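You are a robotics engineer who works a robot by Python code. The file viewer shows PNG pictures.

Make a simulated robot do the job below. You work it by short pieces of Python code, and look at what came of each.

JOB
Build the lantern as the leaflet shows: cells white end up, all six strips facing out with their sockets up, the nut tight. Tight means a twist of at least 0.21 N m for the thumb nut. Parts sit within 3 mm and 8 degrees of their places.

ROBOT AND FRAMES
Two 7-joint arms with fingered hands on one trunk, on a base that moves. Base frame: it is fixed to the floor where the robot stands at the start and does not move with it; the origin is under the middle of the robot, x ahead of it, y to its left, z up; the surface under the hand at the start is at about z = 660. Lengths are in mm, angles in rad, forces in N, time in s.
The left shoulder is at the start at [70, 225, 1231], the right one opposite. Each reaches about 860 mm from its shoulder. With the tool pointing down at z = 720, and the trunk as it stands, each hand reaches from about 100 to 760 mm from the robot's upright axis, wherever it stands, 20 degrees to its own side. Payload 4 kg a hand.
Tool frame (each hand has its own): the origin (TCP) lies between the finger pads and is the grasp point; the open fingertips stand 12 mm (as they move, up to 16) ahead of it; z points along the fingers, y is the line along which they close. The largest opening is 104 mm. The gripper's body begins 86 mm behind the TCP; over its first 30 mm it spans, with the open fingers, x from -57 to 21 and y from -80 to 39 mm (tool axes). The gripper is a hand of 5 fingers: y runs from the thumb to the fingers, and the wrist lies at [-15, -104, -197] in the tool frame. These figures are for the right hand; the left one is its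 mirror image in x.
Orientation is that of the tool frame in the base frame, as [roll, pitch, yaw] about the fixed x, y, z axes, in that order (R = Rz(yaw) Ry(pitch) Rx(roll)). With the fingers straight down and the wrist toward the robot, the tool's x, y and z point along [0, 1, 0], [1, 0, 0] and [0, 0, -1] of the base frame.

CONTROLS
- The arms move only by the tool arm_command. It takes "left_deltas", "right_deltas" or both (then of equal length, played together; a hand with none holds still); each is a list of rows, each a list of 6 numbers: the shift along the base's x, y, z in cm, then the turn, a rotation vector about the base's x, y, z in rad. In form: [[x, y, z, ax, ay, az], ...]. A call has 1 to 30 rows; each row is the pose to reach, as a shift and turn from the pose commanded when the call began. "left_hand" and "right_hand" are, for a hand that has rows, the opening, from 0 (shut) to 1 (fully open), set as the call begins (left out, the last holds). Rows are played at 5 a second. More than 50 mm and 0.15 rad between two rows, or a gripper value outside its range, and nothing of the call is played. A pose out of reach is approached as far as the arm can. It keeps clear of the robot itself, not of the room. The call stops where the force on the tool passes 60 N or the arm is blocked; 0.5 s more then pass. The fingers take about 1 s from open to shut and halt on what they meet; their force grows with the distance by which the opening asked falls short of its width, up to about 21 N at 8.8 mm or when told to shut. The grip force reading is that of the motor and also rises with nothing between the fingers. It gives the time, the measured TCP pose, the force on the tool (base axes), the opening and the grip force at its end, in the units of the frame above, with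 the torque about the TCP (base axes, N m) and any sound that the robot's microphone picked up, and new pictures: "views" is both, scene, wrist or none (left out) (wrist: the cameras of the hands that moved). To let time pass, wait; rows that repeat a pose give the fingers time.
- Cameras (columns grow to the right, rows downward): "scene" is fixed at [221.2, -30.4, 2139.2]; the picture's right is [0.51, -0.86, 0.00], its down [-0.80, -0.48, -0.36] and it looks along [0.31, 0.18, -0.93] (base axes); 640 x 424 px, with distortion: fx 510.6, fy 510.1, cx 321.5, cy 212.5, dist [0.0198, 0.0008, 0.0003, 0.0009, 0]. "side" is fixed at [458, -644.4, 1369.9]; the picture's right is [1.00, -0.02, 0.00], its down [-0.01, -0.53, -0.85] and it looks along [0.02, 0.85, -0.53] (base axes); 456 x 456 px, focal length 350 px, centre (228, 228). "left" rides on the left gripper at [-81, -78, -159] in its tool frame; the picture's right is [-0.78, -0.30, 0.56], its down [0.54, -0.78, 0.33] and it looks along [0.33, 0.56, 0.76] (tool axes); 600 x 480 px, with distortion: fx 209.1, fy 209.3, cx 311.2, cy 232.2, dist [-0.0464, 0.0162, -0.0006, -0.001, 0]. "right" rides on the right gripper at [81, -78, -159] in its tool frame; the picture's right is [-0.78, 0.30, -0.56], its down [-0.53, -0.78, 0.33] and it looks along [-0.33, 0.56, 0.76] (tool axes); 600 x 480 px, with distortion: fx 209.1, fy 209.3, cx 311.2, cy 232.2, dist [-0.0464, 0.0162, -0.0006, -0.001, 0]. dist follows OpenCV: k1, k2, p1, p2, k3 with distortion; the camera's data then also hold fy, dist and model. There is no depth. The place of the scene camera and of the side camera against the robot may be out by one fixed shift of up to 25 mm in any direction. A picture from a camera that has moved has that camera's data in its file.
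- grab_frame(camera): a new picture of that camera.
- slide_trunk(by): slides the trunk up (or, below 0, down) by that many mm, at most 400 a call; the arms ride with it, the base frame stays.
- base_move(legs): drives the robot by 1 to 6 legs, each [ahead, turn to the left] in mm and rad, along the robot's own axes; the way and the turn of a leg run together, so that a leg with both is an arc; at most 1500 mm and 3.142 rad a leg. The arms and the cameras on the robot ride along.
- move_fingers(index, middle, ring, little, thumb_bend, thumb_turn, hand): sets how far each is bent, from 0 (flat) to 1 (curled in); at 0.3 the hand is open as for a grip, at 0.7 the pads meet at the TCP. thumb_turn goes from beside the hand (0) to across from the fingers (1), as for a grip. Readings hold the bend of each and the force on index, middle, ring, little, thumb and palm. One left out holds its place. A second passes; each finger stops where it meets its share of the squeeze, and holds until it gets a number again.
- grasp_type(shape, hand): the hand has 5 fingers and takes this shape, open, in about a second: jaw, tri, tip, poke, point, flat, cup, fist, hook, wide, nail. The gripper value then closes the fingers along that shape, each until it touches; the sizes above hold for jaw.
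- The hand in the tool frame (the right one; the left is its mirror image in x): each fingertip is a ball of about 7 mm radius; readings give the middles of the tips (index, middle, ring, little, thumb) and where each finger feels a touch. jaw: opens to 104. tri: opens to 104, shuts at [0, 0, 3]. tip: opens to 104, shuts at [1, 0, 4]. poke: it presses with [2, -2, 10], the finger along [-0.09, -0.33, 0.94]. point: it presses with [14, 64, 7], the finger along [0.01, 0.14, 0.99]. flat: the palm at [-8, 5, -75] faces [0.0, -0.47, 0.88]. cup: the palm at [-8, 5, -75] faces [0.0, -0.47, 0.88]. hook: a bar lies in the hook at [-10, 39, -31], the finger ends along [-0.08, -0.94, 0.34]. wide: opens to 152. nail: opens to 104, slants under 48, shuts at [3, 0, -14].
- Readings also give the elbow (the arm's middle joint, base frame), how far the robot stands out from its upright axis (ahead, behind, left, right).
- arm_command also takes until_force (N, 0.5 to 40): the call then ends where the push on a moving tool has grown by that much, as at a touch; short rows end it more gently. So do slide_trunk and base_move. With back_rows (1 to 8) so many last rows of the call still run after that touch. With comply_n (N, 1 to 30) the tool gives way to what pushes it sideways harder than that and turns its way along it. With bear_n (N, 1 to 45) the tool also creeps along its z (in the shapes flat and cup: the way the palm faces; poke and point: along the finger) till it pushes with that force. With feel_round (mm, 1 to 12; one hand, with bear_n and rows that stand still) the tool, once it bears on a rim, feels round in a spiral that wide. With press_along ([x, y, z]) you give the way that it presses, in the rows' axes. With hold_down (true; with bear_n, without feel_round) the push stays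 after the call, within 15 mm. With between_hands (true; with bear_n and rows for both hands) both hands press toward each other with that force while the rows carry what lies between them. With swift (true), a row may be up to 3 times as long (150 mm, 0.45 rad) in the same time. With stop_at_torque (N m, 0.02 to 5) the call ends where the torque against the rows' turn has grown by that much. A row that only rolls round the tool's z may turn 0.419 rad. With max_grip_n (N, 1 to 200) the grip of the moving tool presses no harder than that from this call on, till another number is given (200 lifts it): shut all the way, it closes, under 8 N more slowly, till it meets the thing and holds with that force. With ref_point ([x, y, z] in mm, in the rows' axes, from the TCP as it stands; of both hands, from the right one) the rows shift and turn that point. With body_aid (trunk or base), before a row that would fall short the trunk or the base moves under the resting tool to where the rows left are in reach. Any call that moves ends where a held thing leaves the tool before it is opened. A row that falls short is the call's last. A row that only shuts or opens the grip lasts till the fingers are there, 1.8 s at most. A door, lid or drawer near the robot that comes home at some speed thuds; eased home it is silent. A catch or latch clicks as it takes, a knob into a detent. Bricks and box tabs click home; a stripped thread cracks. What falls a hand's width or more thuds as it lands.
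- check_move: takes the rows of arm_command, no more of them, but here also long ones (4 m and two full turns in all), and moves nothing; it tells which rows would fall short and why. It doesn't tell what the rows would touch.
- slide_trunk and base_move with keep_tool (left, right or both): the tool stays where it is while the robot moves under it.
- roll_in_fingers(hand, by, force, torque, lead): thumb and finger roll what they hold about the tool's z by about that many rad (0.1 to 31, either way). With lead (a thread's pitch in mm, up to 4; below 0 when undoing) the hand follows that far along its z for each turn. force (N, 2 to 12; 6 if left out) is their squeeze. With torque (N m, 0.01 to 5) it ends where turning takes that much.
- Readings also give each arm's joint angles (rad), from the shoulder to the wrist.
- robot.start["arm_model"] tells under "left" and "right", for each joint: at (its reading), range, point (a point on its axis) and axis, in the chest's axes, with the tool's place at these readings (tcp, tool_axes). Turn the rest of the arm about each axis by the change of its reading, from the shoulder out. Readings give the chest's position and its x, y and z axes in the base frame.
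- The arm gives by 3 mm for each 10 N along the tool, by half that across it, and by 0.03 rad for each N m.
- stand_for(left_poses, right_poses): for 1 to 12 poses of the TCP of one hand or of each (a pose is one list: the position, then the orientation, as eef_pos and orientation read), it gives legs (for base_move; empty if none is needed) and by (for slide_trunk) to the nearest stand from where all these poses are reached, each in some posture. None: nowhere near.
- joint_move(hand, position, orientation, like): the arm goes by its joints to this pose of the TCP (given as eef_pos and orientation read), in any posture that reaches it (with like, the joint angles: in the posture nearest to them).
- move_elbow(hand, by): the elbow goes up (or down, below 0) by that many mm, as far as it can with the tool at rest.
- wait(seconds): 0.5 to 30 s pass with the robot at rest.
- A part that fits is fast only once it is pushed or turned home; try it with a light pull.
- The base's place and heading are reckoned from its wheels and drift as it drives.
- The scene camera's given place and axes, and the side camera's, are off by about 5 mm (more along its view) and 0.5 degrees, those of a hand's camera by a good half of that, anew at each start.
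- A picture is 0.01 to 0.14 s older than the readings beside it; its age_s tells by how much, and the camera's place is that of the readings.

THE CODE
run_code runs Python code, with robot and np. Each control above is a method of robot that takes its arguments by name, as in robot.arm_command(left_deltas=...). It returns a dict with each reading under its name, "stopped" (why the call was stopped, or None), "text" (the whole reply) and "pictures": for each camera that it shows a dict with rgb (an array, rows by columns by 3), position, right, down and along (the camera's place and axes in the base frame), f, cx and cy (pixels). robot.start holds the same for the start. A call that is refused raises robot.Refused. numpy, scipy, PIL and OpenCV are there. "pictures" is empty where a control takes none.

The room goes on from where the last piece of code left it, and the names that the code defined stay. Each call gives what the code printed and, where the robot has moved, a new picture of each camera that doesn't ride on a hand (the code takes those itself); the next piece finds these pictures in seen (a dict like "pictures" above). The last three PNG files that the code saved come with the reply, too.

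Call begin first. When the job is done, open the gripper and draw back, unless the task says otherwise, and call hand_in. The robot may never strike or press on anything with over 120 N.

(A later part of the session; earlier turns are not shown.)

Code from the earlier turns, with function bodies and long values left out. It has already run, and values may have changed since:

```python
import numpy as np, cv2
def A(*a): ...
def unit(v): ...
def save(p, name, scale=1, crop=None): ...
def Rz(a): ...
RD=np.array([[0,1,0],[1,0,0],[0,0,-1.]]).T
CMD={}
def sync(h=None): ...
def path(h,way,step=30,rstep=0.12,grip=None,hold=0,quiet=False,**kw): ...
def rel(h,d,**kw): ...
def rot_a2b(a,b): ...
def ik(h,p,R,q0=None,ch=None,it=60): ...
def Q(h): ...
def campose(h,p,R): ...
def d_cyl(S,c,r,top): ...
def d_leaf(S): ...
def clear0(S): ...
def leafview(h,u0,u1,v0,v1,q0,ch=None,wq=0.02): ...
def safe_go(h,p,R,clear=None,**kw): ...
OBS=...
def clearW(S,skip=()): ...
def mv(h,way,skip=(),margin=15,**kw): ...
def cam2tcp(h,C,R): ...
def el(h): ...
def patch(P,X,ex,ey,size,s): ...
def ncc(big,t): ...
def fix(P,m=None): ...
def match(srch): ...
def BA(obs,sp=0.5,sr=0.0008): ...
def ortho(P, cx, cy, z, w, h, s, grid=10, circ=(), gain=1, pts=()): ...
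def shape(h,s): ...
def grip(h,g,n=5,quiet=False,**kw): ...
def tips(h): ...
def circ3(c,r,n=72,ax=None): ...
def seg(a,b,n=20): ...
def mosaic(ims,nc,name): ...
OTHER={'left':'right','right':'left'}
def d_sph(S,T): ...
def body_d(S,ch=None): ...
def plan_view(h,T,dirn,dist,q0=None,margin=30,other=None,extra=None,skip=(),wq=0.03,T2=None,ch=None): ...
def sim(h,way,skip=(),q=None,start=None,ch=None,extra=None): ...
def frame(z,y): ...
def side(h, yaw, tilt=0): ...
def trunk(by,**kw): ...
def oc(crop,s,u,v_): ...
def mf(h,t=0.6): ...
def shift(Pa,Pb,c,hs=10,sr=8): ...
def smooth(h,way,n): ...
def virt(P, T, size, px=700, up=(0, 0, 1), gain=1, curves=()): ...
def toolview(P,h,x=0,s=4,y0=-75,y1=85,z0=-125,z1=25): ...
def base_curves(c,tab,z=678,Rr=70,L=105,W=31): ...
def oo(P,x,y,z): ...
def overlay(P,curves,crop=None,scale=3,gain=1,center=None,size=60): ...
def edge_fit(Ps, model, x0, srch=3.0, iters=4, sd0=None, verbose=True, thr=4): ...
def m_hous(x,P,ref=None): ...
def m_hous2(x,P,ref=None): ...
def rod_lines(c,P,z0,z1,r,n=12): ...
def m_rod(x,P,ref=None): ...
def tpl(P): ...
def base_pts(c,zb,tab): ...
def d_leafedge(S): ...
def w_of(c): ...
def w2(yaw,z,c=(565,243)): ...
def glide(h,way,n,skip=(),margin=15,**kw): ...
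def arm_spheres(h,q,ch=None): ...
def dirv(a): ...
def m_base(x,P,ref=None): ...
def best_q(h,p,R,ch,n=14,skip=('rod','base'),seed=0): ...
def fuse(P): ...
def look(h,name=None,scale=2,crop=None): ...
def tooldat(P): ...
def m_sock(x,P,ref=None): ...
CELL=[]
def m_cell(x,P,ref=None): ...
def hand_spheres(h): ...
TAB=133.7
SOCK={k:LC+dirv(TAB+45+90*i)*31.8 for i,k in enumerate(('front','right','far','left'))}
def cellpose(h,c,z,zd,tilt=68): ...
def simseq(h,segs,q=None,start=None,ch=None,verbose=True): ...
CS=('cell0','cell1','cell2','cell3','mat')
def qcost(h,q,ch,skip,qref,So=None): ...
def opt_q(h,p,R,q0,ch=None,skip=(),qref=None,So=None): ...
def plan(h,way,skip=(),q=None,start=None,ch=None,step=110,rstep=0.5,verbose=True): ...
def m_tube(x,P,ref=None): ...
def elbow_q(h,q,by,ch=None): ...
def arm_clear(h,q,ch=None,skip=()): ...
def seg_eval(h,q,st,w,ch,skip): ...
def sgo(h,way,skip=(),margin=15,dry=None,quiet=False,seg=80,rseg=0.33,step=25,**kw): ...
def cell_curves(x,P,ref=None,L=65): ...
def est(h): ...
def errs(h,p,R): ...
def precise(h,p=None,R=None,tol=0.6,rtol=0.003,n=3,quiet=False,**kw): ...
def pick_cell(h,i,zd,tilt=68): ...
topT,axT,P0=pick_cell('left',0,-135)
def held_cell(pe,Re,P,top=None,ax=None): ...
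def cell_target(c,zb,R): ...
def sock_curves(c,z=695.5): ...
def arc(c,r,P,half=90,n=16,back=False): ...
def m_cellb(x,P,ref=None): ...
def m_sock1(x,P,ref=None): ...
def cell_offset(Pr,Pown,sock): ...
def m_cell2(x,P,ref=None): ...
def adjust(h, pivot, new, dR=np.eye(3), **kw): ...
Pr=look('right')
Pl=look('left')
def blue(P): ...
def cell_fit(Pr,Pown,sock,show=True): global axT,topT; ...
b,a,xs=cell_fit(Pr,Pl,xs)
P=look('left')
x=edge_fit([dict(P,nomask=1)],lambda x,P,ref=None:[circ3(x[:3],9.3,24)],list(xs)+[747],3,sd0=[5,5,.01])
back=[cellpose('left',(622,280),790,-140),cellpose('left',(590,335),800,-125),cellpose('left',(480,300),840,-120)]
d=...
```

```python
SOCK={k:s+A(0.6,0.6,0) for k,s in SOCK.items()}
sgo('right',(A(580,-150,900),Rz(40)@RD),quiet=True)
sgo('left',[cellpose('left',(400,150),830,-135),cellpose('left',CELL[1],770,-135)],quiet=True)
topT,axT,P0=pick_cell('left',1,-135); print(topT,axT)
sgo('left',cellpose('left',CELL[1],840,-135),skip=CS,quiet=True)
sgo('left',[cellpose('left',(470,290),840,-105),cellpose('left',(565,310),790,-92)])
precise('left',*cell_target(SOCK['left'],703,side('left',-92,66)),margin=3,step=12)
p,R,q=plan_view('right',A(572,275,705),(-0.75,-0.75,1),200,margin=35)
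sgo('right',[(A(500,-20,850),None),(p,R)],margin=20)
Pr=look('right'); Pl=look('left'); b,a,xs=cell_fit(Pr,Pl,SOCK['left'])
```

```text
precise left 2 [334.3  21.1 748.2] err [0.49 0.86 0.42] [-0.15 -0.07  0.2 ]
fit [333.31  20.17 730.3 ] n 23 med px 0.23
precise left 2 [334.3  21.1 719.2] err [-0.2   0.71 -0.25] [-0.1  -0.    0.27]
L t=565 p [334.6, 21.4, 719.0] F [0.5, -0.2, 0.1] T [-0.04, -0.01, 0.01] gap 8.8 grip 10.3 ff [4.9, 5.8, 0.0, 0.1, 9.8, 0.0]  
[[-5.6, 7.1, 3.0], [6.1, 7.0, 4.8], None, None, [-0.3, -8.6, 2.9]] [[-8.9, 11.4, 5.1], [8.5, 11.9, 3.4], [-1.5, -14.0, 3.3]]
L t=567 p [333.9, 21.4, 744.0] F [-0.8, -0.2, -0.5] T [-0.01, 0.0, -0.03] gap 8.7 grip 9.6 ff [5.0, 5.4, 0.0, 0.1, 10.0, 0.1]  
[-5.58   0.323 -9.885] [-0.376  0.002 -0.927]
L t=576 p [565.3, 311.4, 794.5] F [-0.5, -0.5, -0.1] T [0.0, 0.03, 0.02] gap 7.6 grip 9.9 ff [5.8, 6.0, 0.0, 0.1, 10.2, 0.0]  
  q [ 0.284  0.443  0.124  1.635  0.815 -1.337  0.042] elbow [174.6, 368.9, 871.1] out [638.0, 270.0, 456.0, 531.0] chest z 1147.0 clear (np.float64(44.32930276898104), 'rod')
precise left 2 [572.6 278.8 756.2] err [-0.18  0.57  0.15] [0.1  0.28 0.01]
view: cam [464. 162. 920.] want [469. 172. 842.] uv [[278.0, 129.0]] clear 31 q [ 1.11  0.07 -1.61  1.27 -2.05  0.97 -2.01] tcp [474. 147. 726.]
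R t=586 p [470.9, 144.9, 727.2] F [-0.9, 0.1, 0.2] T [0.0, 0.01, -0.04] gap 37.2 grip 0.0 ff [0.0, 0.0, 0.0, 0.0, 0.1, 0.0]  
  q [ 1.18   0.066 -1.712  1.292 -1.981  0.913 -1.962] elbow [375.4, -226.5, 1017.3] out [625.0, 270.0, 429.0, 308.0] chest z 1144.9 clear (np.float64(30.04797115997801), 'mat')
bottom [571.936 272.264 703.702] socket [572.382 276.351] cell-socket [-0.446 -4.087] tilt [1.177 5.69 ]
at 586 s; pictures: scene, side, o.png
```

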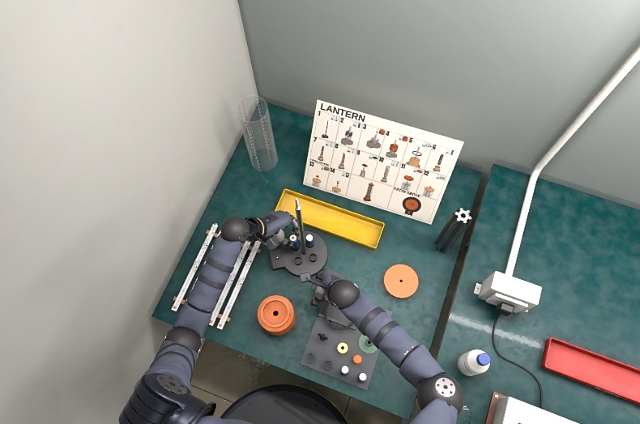

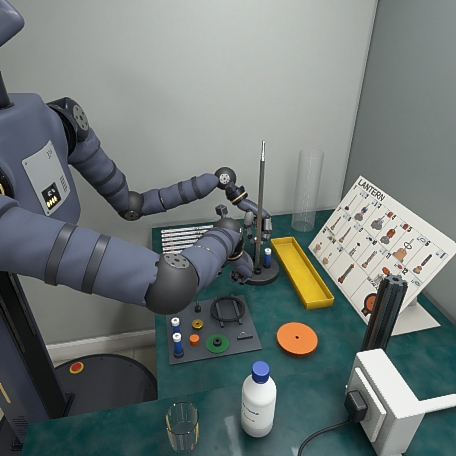

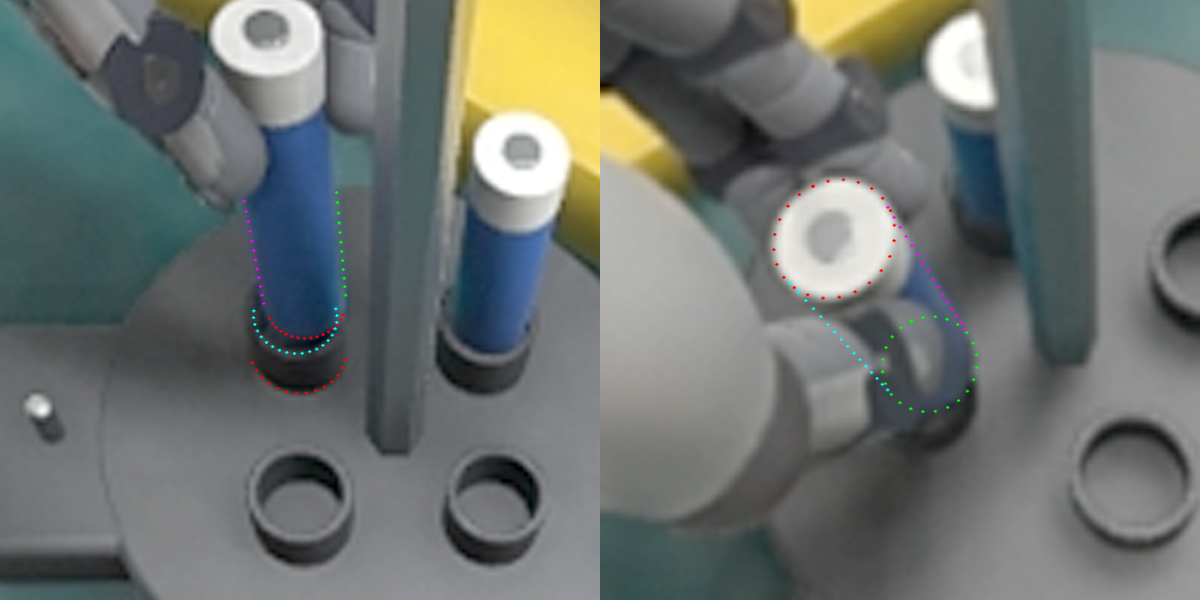

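```python
def seat_cell(h,b,a,xs):
    o=OTHER[h]
    adjust(h,b,A(xs[0],xs[1],699),rot_a2b(a,(0,0,1)),margin=2)
    for k in range(4):
        Pr=look(o); Pl=look(h); b,a,xs=cell_fit(Pr,Pl,xs)
        e=np.linalg.norm(b[:2]-xs)
        if e>0.3: adjust(h,b,A(xs[0],xs[1],max(b[2],698)),margin=2)
        if e<0.8: break
    z0=est(h)[0][2]
    r=rel(h,(0,0,-(b[2]-680)),step=1,until_force=3); dz=z0-est(h)[0][2]; print('went down',dz,'bottom at',b[2]-dz)
    save(overlay(look(o),[],center=b,size=60,scale=5,gain=1.6),'o2.png')
    return b[2]-dz
zb=seat_cell('left',b,a,xs)
```

```text
bottom [571.872 275.54  699.44 ] socket [572.654 276.163] cell-socket [-0.782 -0.623] tilt [-0.257 -0.192]
bottom [572.422 275.667 699.71 ] socket [572.603 276.32 ] cell-socket [-0.181 -0.653] tilt [0.866 0.2  ]
L t=593 p [572.8, 277.4, 734.0] F [0.0, 0.3, 0.5] T [-0.01, 0.02, -0.01] gap 8.9 grip 10.0 ff [5.1, 6.4, 0.1, 0.1, 10.4, 0.0] STOP: stopped in row 20 (left hand): the force on the tool changed by as much as was asked; the commanded pose now lies on the row's line, as far along as the tool got 
went down 17.14726831910889 bottom at 682.5623638781146
at 593 s; pictures: scene, side, o.png, o2.png
```

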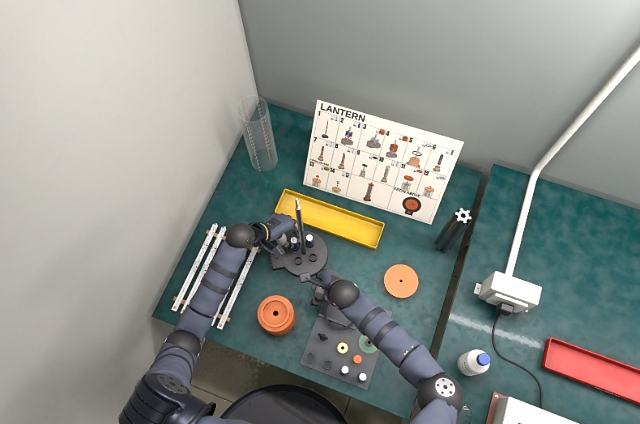

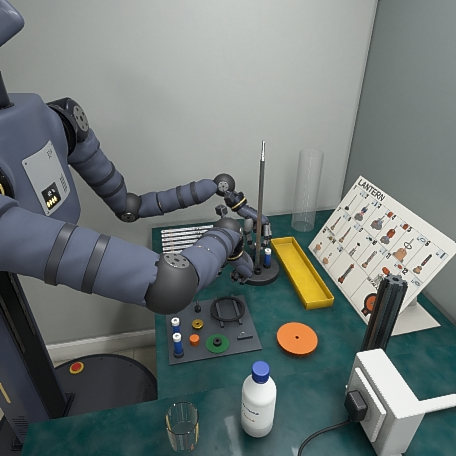

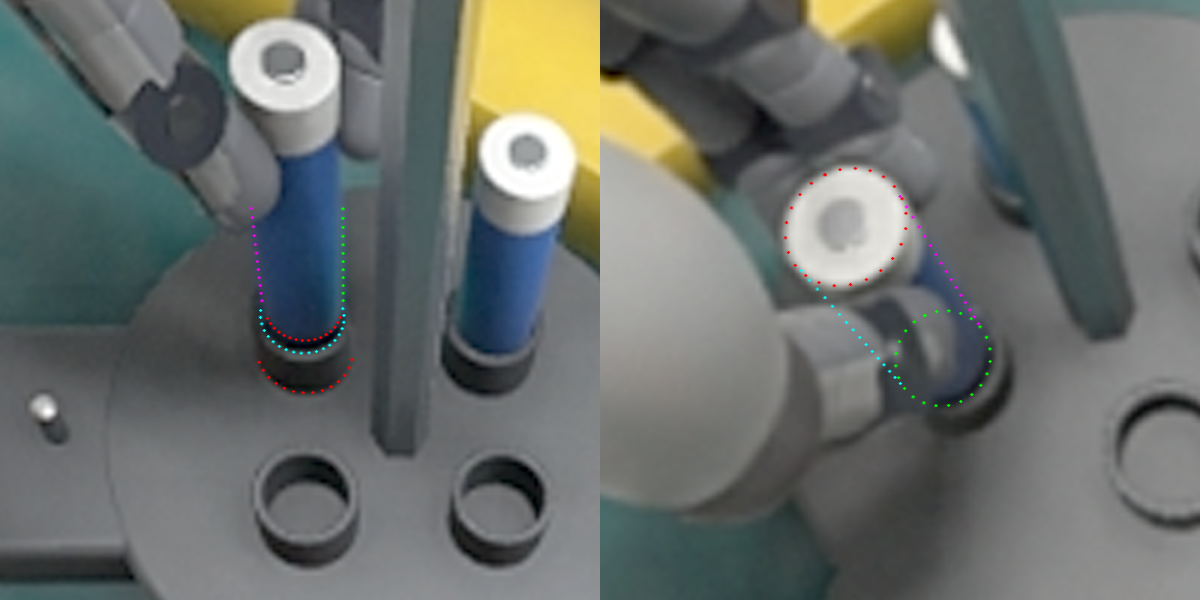

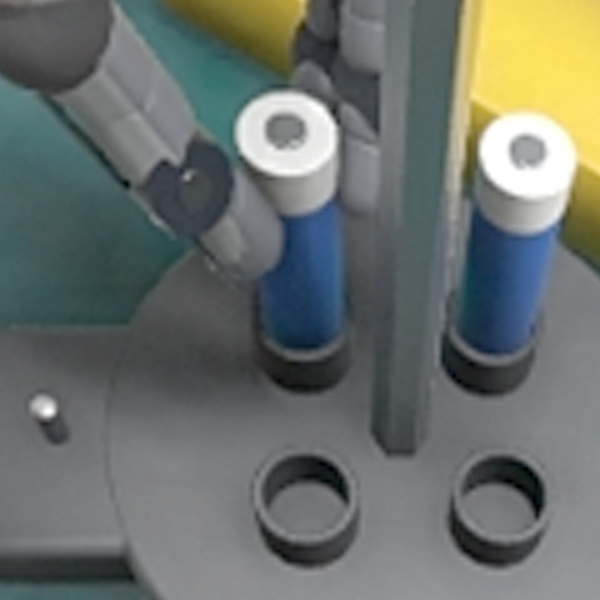

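```python
grip('left',0.27,5,quiet=True); sync('left')
mv('left',(CMD['left'][0]+A(0,2,40),None),step=8,margin=2,quiet=True)
OBS['cleft']=(SOCK['left'][:2],9.5,748)
sgo('right',[(A(500,-20,850),None),(A(580,-170,900),Rz(40)@RD)],quiet=True)
sgo('left',[cellpose('left',(560,315),795,-90),cellpose('left',(470,290),840,-105),cellpose('left',(400,130),830,-135),cellpose('left',CELL[2],770,-135)],margin=8)
topT,axT,P0=pick_cell('left',2,-135); print(topT,axT)
sgo('left',cellpose('left',CELL[2],835,-135),skip=CS,quiet=True)
sgo('left',[cellpose('left',(450,200),835,-75),cellpose('left',(495,250),800,-22)])
precise('left',*cell_target(SOCK['front'],703,side('left',-20,68)),margin=3,step=12); el('left')
p,R,q=plan_view('right',A(540,244,705),(0.35,-1,0.9),210,margin=35)
sgo('right',[(A(600,-40,850),None),(p,R)],margin=20)
Pr=look('right'); Pl=look('left'); b,a,xs=cell_fit(Pr,Pl,SOCK['front'])
```

```text
L t=614 p [340.9, -29.2, 773.6] F [-0.5, 0.0, -1.2] T [0.04, 0.0, 0.04] gap 28.3 grip 0.0 ff [0.0, 0.0, 0.1, 0.0, 0.1, 0.0]  
  q [ 0.077  0.22  -0.59   2.138  0.604 -1.415  0.115] elbow [112.3, 286.7, 825.3] out [637.0, 270.0, 355.0, 541.0] chest z 1144.9 clear (np.float64(29.826087103753792), 'cell2')
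precise left 2 [343.4 -28.3 748.2] err [ 0.9  -0.35  0.17] [-0.05 -0.28 -0.17]
fit [342.77 -29.96 730.3 ] n 23 med px 0.03
precise left 2 [343.6 -28.7 719.2] err [-0.78 -0.18  0.51] [ 0.   -0.18 -0.08]
L t=625 p [344.2, -28.5, 719.3] F [-0.2, 0.3, -0.6] T [0.02, 0.03, 0.01] gap 12.0 grip 9.7 ff [4.5, 4.5, 0.0, 0.0, 9.3, 0.1]  
[[-5.9, 6.9, 3.3], [7.4, 7.6, 3.7], None, None, [-1.6, -7.8, 2.8]] [[-9.3, 11.2, 4.2], [8.9, 12.7, 3.1], [-0.8, -13.4, 2.3]]
L t=626 p [343.5, -28.4, 744.0] F [0.0, -0.3, 0.3] T [0.02, 0.0, 0.0] gap 10.7 grip 10.2 ff [4.2, 4.9, 0.0, 0.0, 9.1, 0.1]  
[-5.403  0.287 -9.587] [-0.379 -0.    -0.926]
L t=636 p [493.9, 250.8, 803.6] F [-0.3, -0.5, -0.8] T [-0.01, -0.02, 0.01] gap 10.9 grip 9.4 ff [4.7, 4.6, 0.0, 0.0, 9.2, 0.0]  
  q [ 0.105  0.208 -0.265  2.126 -0.387 -1.74   1.461] elbow [121.0, 286.7, 826.2] out [637.0, 270.0, 351.0, 541.0] chest z 1146.2 clear (np.float64(52.29351409078946), 'rod')
precise left 2 [538.9 244.6 756.6] err [ 0.03 -0.48  0.72] [-0.03  0.21  0.42]
  q [ 0.195  0.211 -0.335  1.868 -0.386 -1.627  1.611] elbow [152.4, 287.4, 831.0] out [637.0, 270.0, 353.0, 541.0] chest z 1145.9 clear (np.float64(6.87476381378173), 'rod')
view: cam [580.  63. 932.] want [593.  93. 841.] uv [[250.0, 264.0]] clear 31 q [ 1.05  0.15 -1.45  1.38 -2.03  1.09 -0.56] tcp [512. 151. 773.]
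R t=650 p [509.3, 149.5, 773.3] F [0.4, 0.4, 0.4] T [-0.02, 0.02, 0.0] gap 37.2 grip 0.0 ff [0.1, 0.1, 0.0, 0.0, 0.1, 0.0]  
  q [ 1.215  0.161 -1.663  1.398 -1.878  0.944 -0.475] elbow [377.2, -257.8, 1025.7] out [564.0, 270.0, 354.0, 323.0] chest z 1142.5 clear (np.float64(31.864128476453118), 'mat')
bottom [542.608 244.407 703.124] socket [540.118 246.494] cell-socket [ 2.489 -2.088] tilt [-3.241  0.898]
at 650 s; pictures: scene, side, o.png
```

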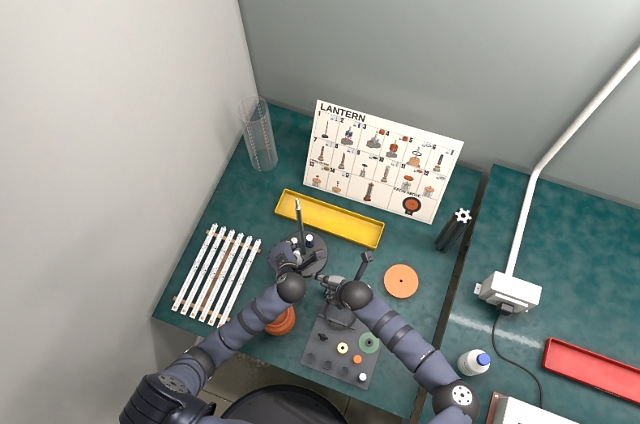

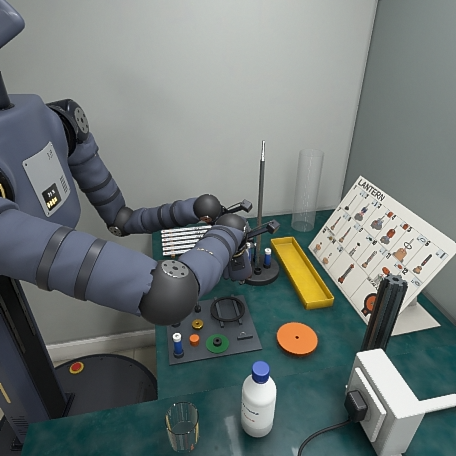

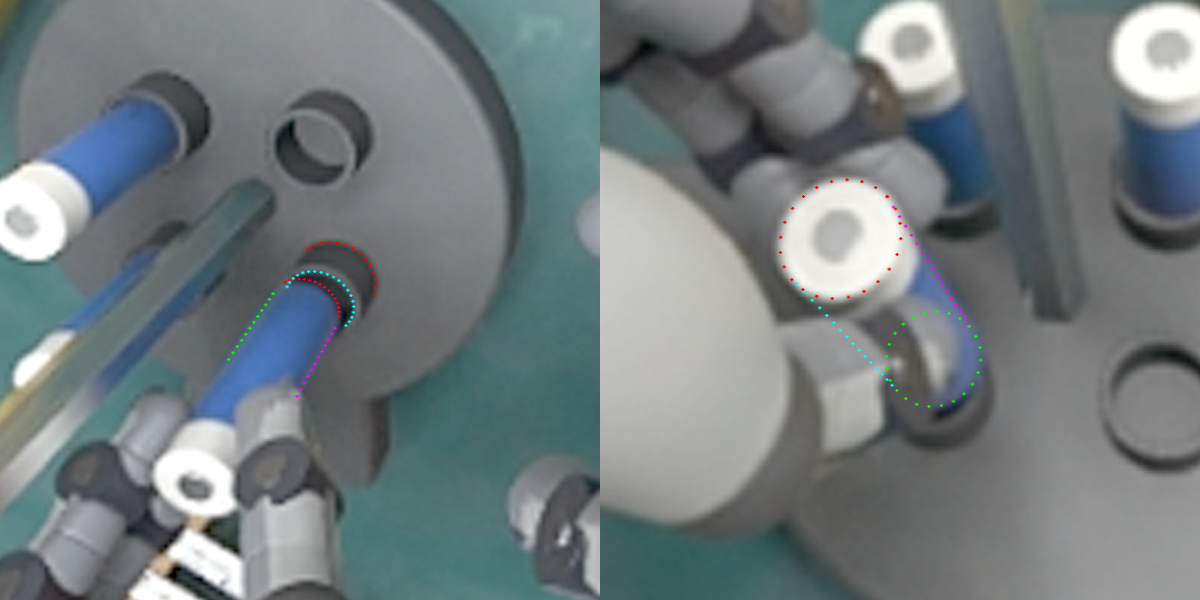

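```python
zb=seat_cell('left',b,a,xs)
```

```text
bottom [540.514 247.174 698.416] socket [539.895 246.469] cell-socket [0.619 0.705] tilt [ 0.144 -0.451]
bottom [540.085 246.554 698.133] socket [539.944 246.436] cell-socket [0.14  0.118] tilt [-0.07   0.261]
L t=656 p [538.1, 245.9, 735.1] F [0.3, -1.2, 2.1] T [0.01, -0.01, 0.01] gap 10.4 grip 10.3 ff [6.1, 4.5, 0.0, 0.0, 9.7, 0.0]  
went down 16.953790499333763 bottom at 681.1787282194277
at 656 s; pictures: scene, side, o.png, o2.png
```

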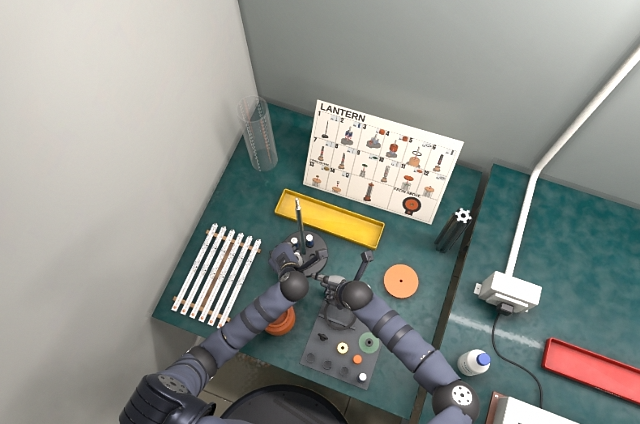

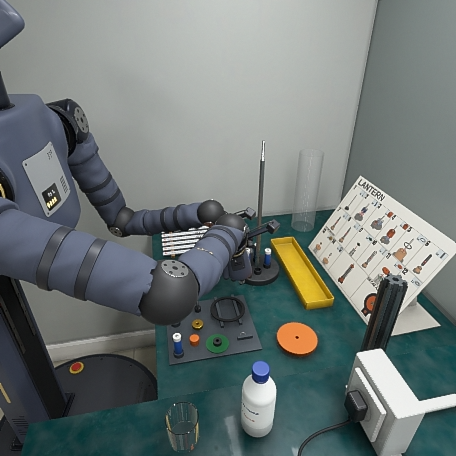

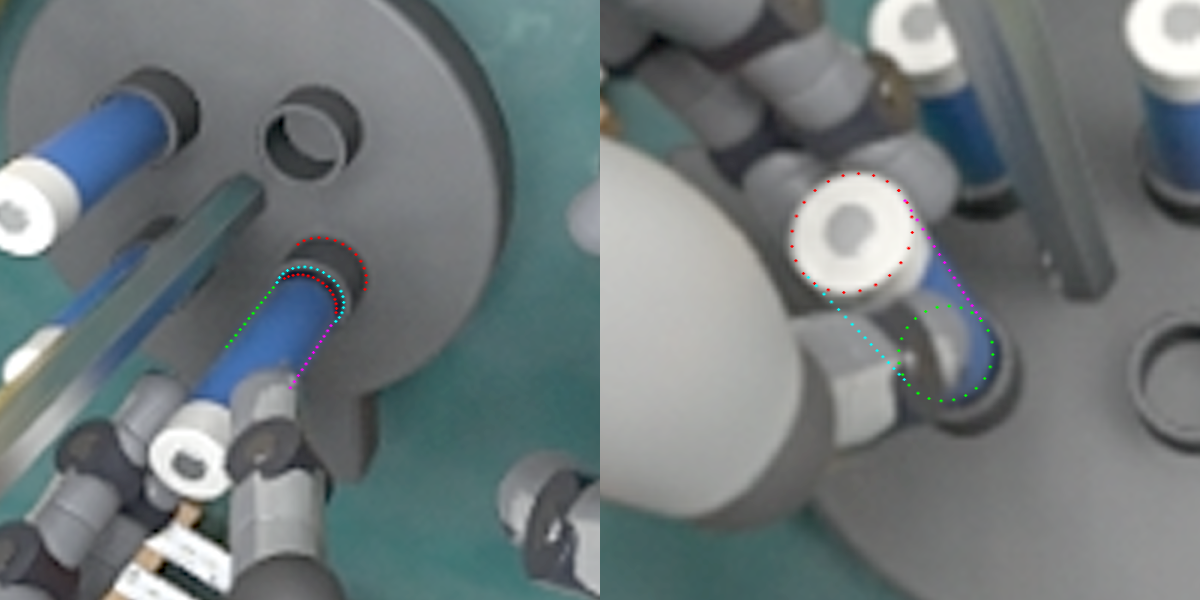

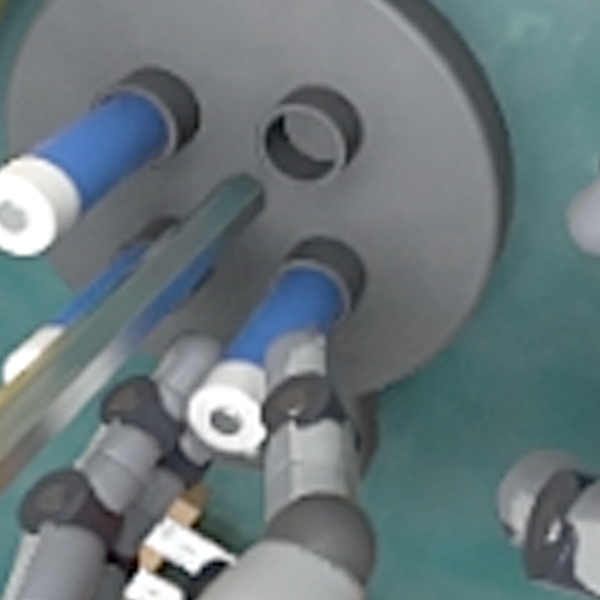

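```python
grip('left',0.27,5,quiet=True); sync('left')
mv('left',(CMD['left'][0]+A(-2,0,40),None),step=8,margin=2,quiet=True)
OBS['cfront']=(SOCK['front'][:2],9.5,748)
sgo('right',[(A(540,20,850),None),(A(500,-60,880),side('right',110,68))],quiet=True)
sgo('left',[cellpose('left',(490,270),800,-30),cellpose('left',(470,350),850,-60)],margin=8)
d=(Q('right'),CMD['right'],None)
for way,skip in [([cellpose('right',CELL[3],770,125)],()),(cellpose('right',CELL[3],716,125),CS),(cellpose('right',CELL[3],820,125),CS),
  ([cellpose('right',(560,150),800,90)],()),(cellpose('right',SOCK['right'],733,90),())]:
    d=sgo('right',way,skip,dry=d[:3])
```

```text
L t=673 p [469.8, 350.4, 855.5] F [0.4, -0.5, -0.8] T [0.01, 0.03, 0.0] gap 27.1 grip 0.0 ff [0.0, 0.0, 0.0, 0.1, 0.0, 0.1]  
  q [-0.019  0.45   0.318  2.21   0.501 -1.518  0.668] elbow [83.3, 375.8, 849.7] out [566.0, 270.0, 445.0, 526.0] chest z 1144.9 clear (np.float64(74.09624468147732), 'lwall')
dry [352. -79. 773.] (32.0, 'cell3') 0 elbow moves [] [ 1.18  0.99 -1.89  2.24 -2.58  0.56 -1.96] elbow [ 249. -492. 1065.] arm/body 107 135
dry [352. -79. 719.] (39.7, 'table') 0 elbow moves [-27] [ 0.87  0.96 -1.67  2.11 -2.6   0.53 -2.12] elbow [ 225. -485. 1011.] arm/body 64 135
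dry [352. -79. 823.] (57.0, 'table') 0 elbow moves [] [ 1.09  1.06 -1.63  2.34 -2.35  0.7  -2.14] elbow [ 229. -503. 1061.] arm/body 149 135
dry [560. 149. 803.] (72.5, 'rod') 0 elbow moves [25] [ 1.15  0.09 -1.55  1.44 -2.62  1.08 -1.47] elbow [ 372. -237. 1010.] arm/body 85 203
dry [571. 211. 736.] (5.8, 'cfar') 0.0 elbow moves [25] [ 1.12 -0.16 -1.71  1.03 -2.62  0.87 -1.41] elbow [ 360. -155. 1003.] arm/body 105 171
at 673 s; pictures: scene, side
```

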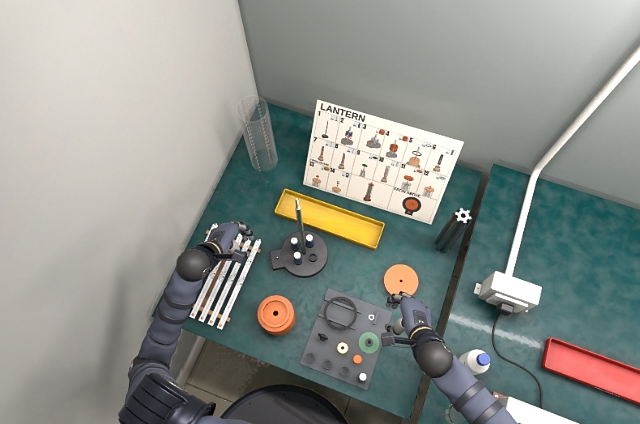

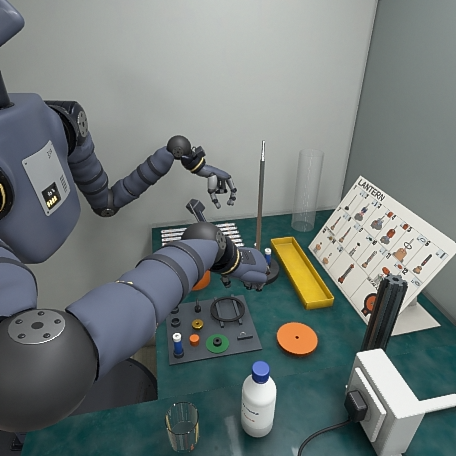

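```python
OBS['dev']=((430,-520),140,880)
sgo('right',[cellpose('right',CELL[3],770,125)])
topT,axT,P0=pick_cell('right',3,125); print(topT,axT)
sgo('right',cellpose('right',CELL[3],820,125),skip=CS,quiet=True)
sgo('right',[cellpose('right',(560,150),800,90)])
precise('right',*cell_target(SOCK['right'],703,side('right',90,68)),margin=3,step=12); el('right')
p,R,q=plan_view('left',A(571,212,705),(-1,0.05,0.9),200,margin=35)
sgo('left',[(p,R)],margin=20)
Pr=look('left'); Pl=look('right'); b,a,xs=cell_fit(Pr,Pl,SOCK['right'])
```

```text
R t=676 p [350.3, -82.3, 774.0] F [0.1, -0.3, -1.2] T [0.0, -0.02, -0.01] gap 37.2 grip 0.0 ff [0.0, 0.0, 0.0, 0.1, 0.0, 0.0]  
  q [ 1.175  1.009 -1.888  2.25  -2.585  0.553 -1.967] elbow [245.3, -491.4, 1063.6] out [516.0, 270.0, 444.0, 564.0] chest z 1146.9 clear (np.float64(33.00482135153669), 'cell3')
precise right 2 [352.2 -79.5 748.2] err [ 0.34 -0.5   0.04] [0.03 0.54 0.05]
fit [351.72 -78.59 730.3 ] n 25 med px 0.03
precise right 2 [352.3 -79.6 719.2] err [-0.96  0.21  0.56] [ 0.33  0.08 -0.42]
R t=687 p [351.3, -79.2, 720.1] F [0.4, 0.3, -1.2] T [-0.03, 0.0, -0.01] gap 11.0 grip 9.9 ff [4.1, 5.3, 0.0, 0.0, 9.5, 0.1]  
[[6.1, 9.8, 2.9], [-6.2, 9.0, 4.2], None, None, [0.1, -7.1, 2.9]] [[9.0, 13.2, 5.1], [-9.1, 12.9, 4.0], [1.6, -12.6, 3.2]]
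R t=689 p [350.8, -79.2, 744.6] F [1.1, -0.4, -0.3] T [-0.01, 0.0, -0.01] gap 11.0 grip 9.9 ff [4.1, 5.2, 0.1, 0.0, 9.6, 0.0]  
[ 4.639  0.729 -9.559] [ 0.38   0.002 -0.925]
R t=696 p [558.8, 148.1, 803.2] F [0.2, 0.2, -0.1] T [0.0, -0.01, 0.01] gap 11.1 grip 10.0 ff [3.3, 5.8, 0.0, 0.1, 9.4, 0.1]  
  q [ 1.138  0.099 -1.532  1.449 -2.627  1.091 -1.475] elbow [373.9, -239.3, 1004.6] out [612.0, 270.0, 444.0, 308.0] chest z 1145.4 clear (np.float64(71.03914062203806), 'rod')
precise right 2 [570.6 211.6 756.9] err [-0.33  0.82  0.34] [-0.27 -0.07 -0.22]
  q [ 1.087 -0.14  -1.578  1.086 -2.667  0.956 -1.489] elbow [357.1, -162.0, 991.7] out [624.0, 270.0, 444.0, 308.0] chest z 1145.4 clear (np.float64(10.306330229185022), 'rod')
view: cam [422. 220. 839.] want [422. 219. 839.] uv [[418.0, 107.0]] clear 35 q [-0.02  0.46 -0.13  1.9  -0.03 -1.21  0.34] tcp [494. 349. 712.]
L t=703 p [495.7, 347.8, 713.3] F [0.1, 0.9, 0.2] T [-0.04, 0.0, 0.02] gap 27.1 grip 0.0 ff [0.0, 0.0, 0.0, 0.0, 0.0, 0.0]  
  q [-0.007  0.503 -0.168  1.906 -0.009 -1.215  0.391] elbow [87.0, 382.9, 854.6] out [624.0, 270.0, 454.0, 308.0] chest z 1145.4 clear (np.float64(36.56578661330762), 'base')
bottom [574.81  214.551 703.25 ] socket [572.036 211.989] cell-socket [2.775 2.562] tilt [-2.392 -2.677]
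at 703 s; pictures: scene, side, o.png
```

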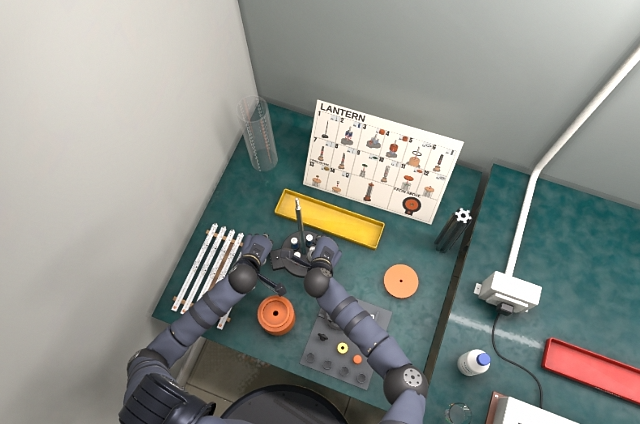

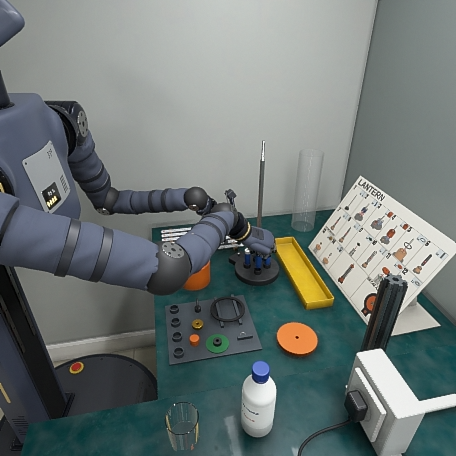

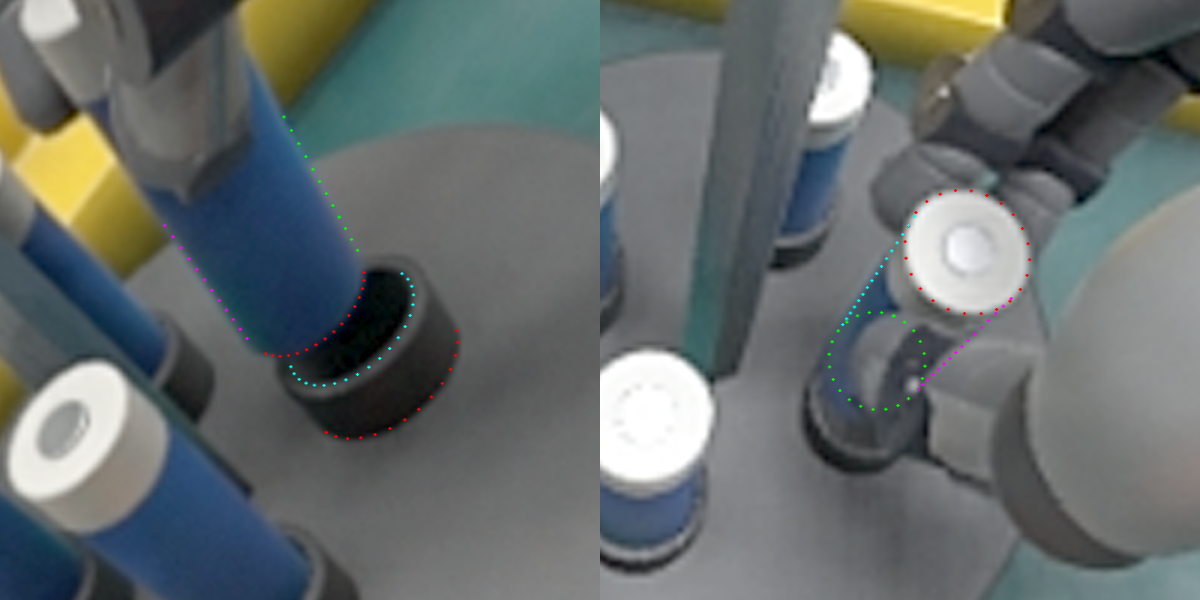

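```python
zb=seat_cell('right',b,a,xs)
if zb<685:
    grip('right',0.27,5,quiet=True); sync('right')
    mv('right',(CMD['right'][0]+A(0,-2,40),None),step=8,margin=2,quiet=True)
    OBS['cright']=(SOCK['right'][:2],9.5,748)
    sgo('right',[cellpose('right',(555,140),810,90)],margin=8)
    P=look('left','l.png')
```

```text
bottom [570.    212.765 699.979] socket [571.526 212.259] cell-socket [-1.525  0.506] tilt [ 0.929 -0.982]
bottom [571.942 212.375 699.176] socket [571.764 212.168] cell-socket [0.178 0.207] tilt [ 0.762 -0.607]
R t=707 p [570.6, 211.4, 747.4] F [0.2, 0.9, 0.8] T [0.0, 0.01, 0.0] gap 10.9 grip 9.9 ff [3.7, 7.1, 0.0, 0.0, 9.7, 0.1] STOP: stopped in row 10 (right hand): the force on the tool changed by as much as was asked; the commanded pose now lies on the row's line, as far along as the tool got 
went down 5.407690539485202 bottom at 693.76829858766
at 707 s; pictures: scene, side, o.png, o2.png
```

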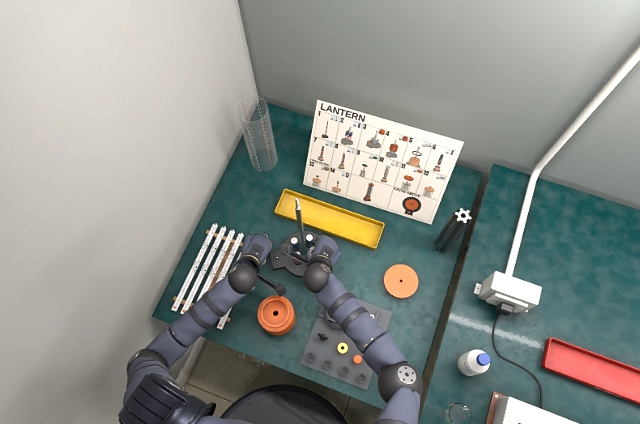

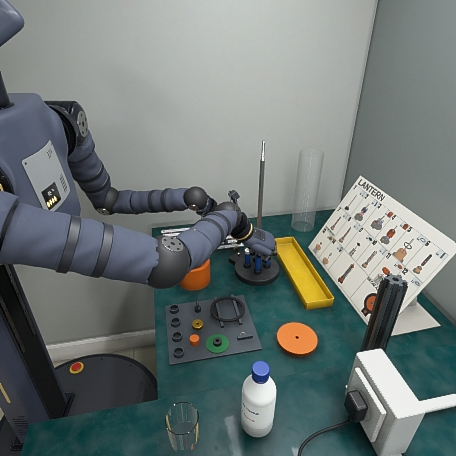

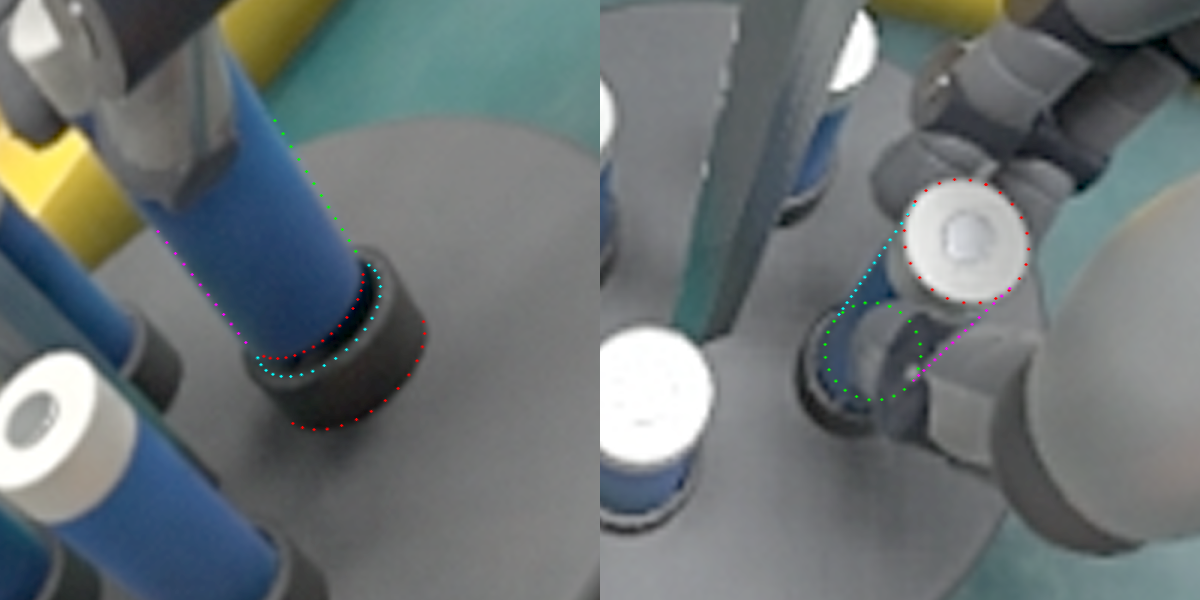

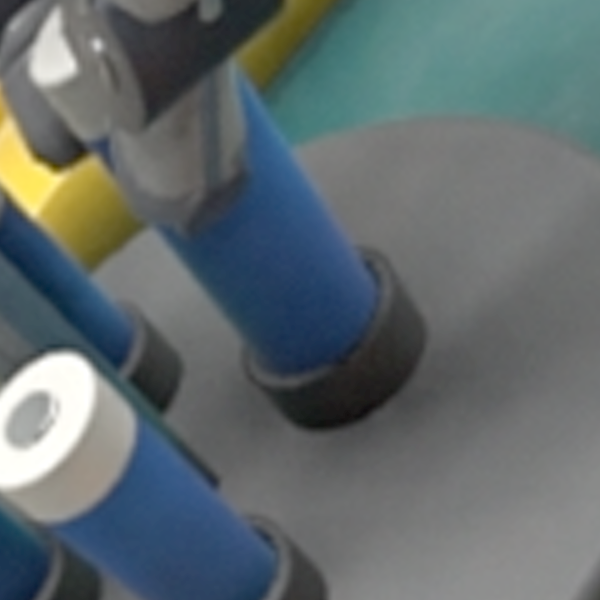

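```python
z0=est('right')[0]
r=path('right',[(None,None)],hold=4,bear_n=4,feel_round=2,press_along=[0,0,-1],max_grip_n=16,grip=0)
print(est('right')[0]-z0); print([l for l in r['text'].split('\n') if not l.startswith(('left_','right_'))])
mosaic([overlay(look('left'),[],center=b,size=60,scale=5,gain=1.6),overlay(look('right'),[],center=b+A(0,0,30),size=60,scale=5,gain=1.6)],2,'o2.png')
```

```text
R t=712 p [572.8, 212.9, 734.9] F [-0.4, -1.1, 1.0] T [0.01, 0.0, 0.01] gap 10.9 grip 16.1 ff [5.7, 10.0, 0.0, 0.1, 14.9, 0.1] STOP: stopped in row 5 (right hand): it sank and bears again, or is held from two sides; the commanded pose is now the measured one 
[  1.469   0.847 -12.764]
['clock: 711.5', "right joints allow a turn about the tool's z of: [0.175, -0.698]", 'the right tool went since the first touch: [1.0, 1.3, -12.8]', 'trunk travel left (down, up): [-640.0, 300.0]', 'robot x, y, heading: [0.1, -0.2, -0.0]', 'stands out: [626.0, 270.0, 454.0, 308.0]', 'chest position: [-0.3, 0.3, 1145.3]', 'chest axes: [[1.0, 0.0, 0.0], [0.0, 1.0, -0.0001], [0.0, 0.0001, 1.0]]', 'stops so far: 2', 'stopped in row 5 (right hand): it sank and bears again, or is held from two sides; the commanded pose is now the measured one']
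at 711 s; pictures: scene, side, o2.png
```

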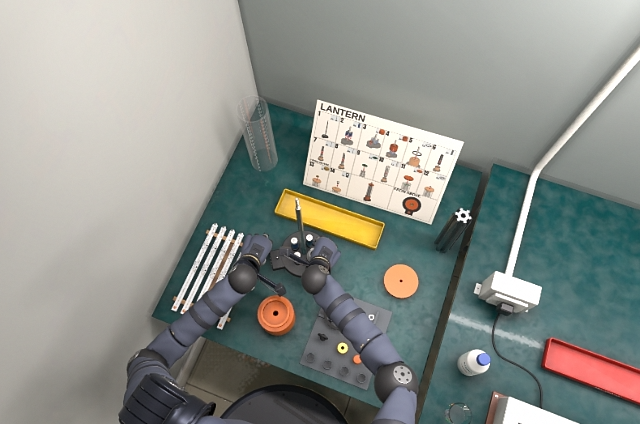

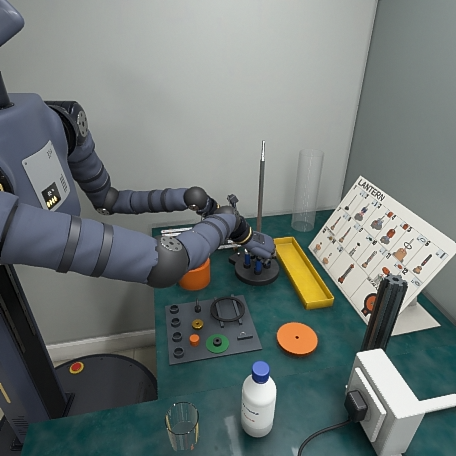

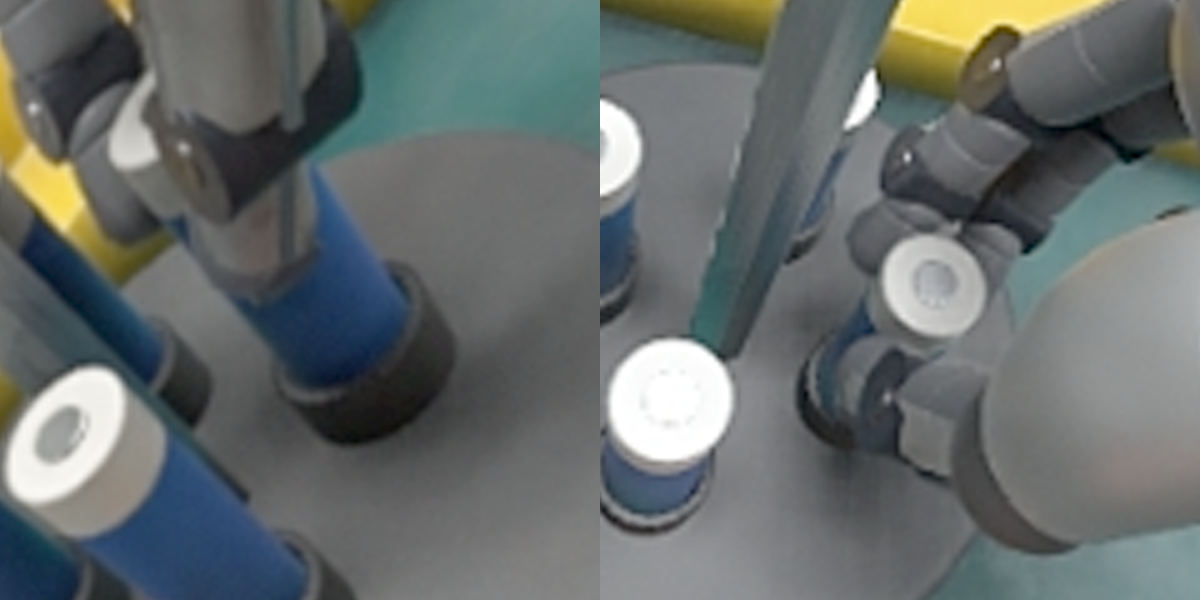

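```python
grip('right',0.27,5,quiet=True); sync('right')
mv('right',(CMD['right'][0]+A(0,-2,40),None),step=8,margin=2,quiet=True)
OBS['cright']=(SOCK['right'][:2],9.5,748)
sgo('right',[cellpose('right',(555,140),810,90)],margin=8,quiet=True)
LC=A(571.8,244.0,0)
SH=LC+dirv(TAB)*77+A(0,0,694)
KV=[look('left')]
OBS['mat']=((430,10),110,690); OBS['eye']=((390,68),18,712)
p,R,q=plan_view('right',A(388,-43,675),(0.3,-0.3,1),170,margin=25)
sgo('right',(p,R),margin=15,quiet=True); KN=[look('right')]
p,R,q=plan_view('left',SH,(-0.6,-0.1,1),170,margin=28)
sgo('left',(p,R),margin=15,quiet=True); KV.append(look('left'))
p,R,q=plan_view('right',A(388,-43,675),(-0.9,-0.4,0.7),150,margin=25)
sgo('right',(p,R),margin=15,quiet=True); KN.append(look('right'))
mosaic([virt(P,SH-A(0,0,6),60,500,gain=1.6)['rgb'] for P in KV]+[virt(KV[1],LC+A(0,0,715),140,500,gain=1.3)['rgb']]+[virt(P,(388,-43,675),60,500,gain=1.2)['rgb'] for P in KN],3,'o.png')
```

```text
view: cam [427. -76. 864.] want [435. -90. 831.] uv [[57.0, 314.0]] clear 24 q [ 0.98  0.76 -1.59  1.89 -2.66  1.28 -1.76] tcp [ 478. -176.  705.]
view: cam [431. 285. 839.] want [431. 285. 839.] uv [[472.0, 160.0]] clear 37 q [-0.03  0.6  -0.08  1.86 -0.03 -1.22  0.38] tcp [488. 435. 728.]
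view: cam [272. -89. 768.] want [276. -93. 762.] uv [[391.0, 53.0]] clear 25 q [ 1.36  0.17 -2.37  1.89 -2.66  1.81 -2.6 ] tcp [ 446. -175.  752.]
at 731 s; pictures: scene, side, o.png
```

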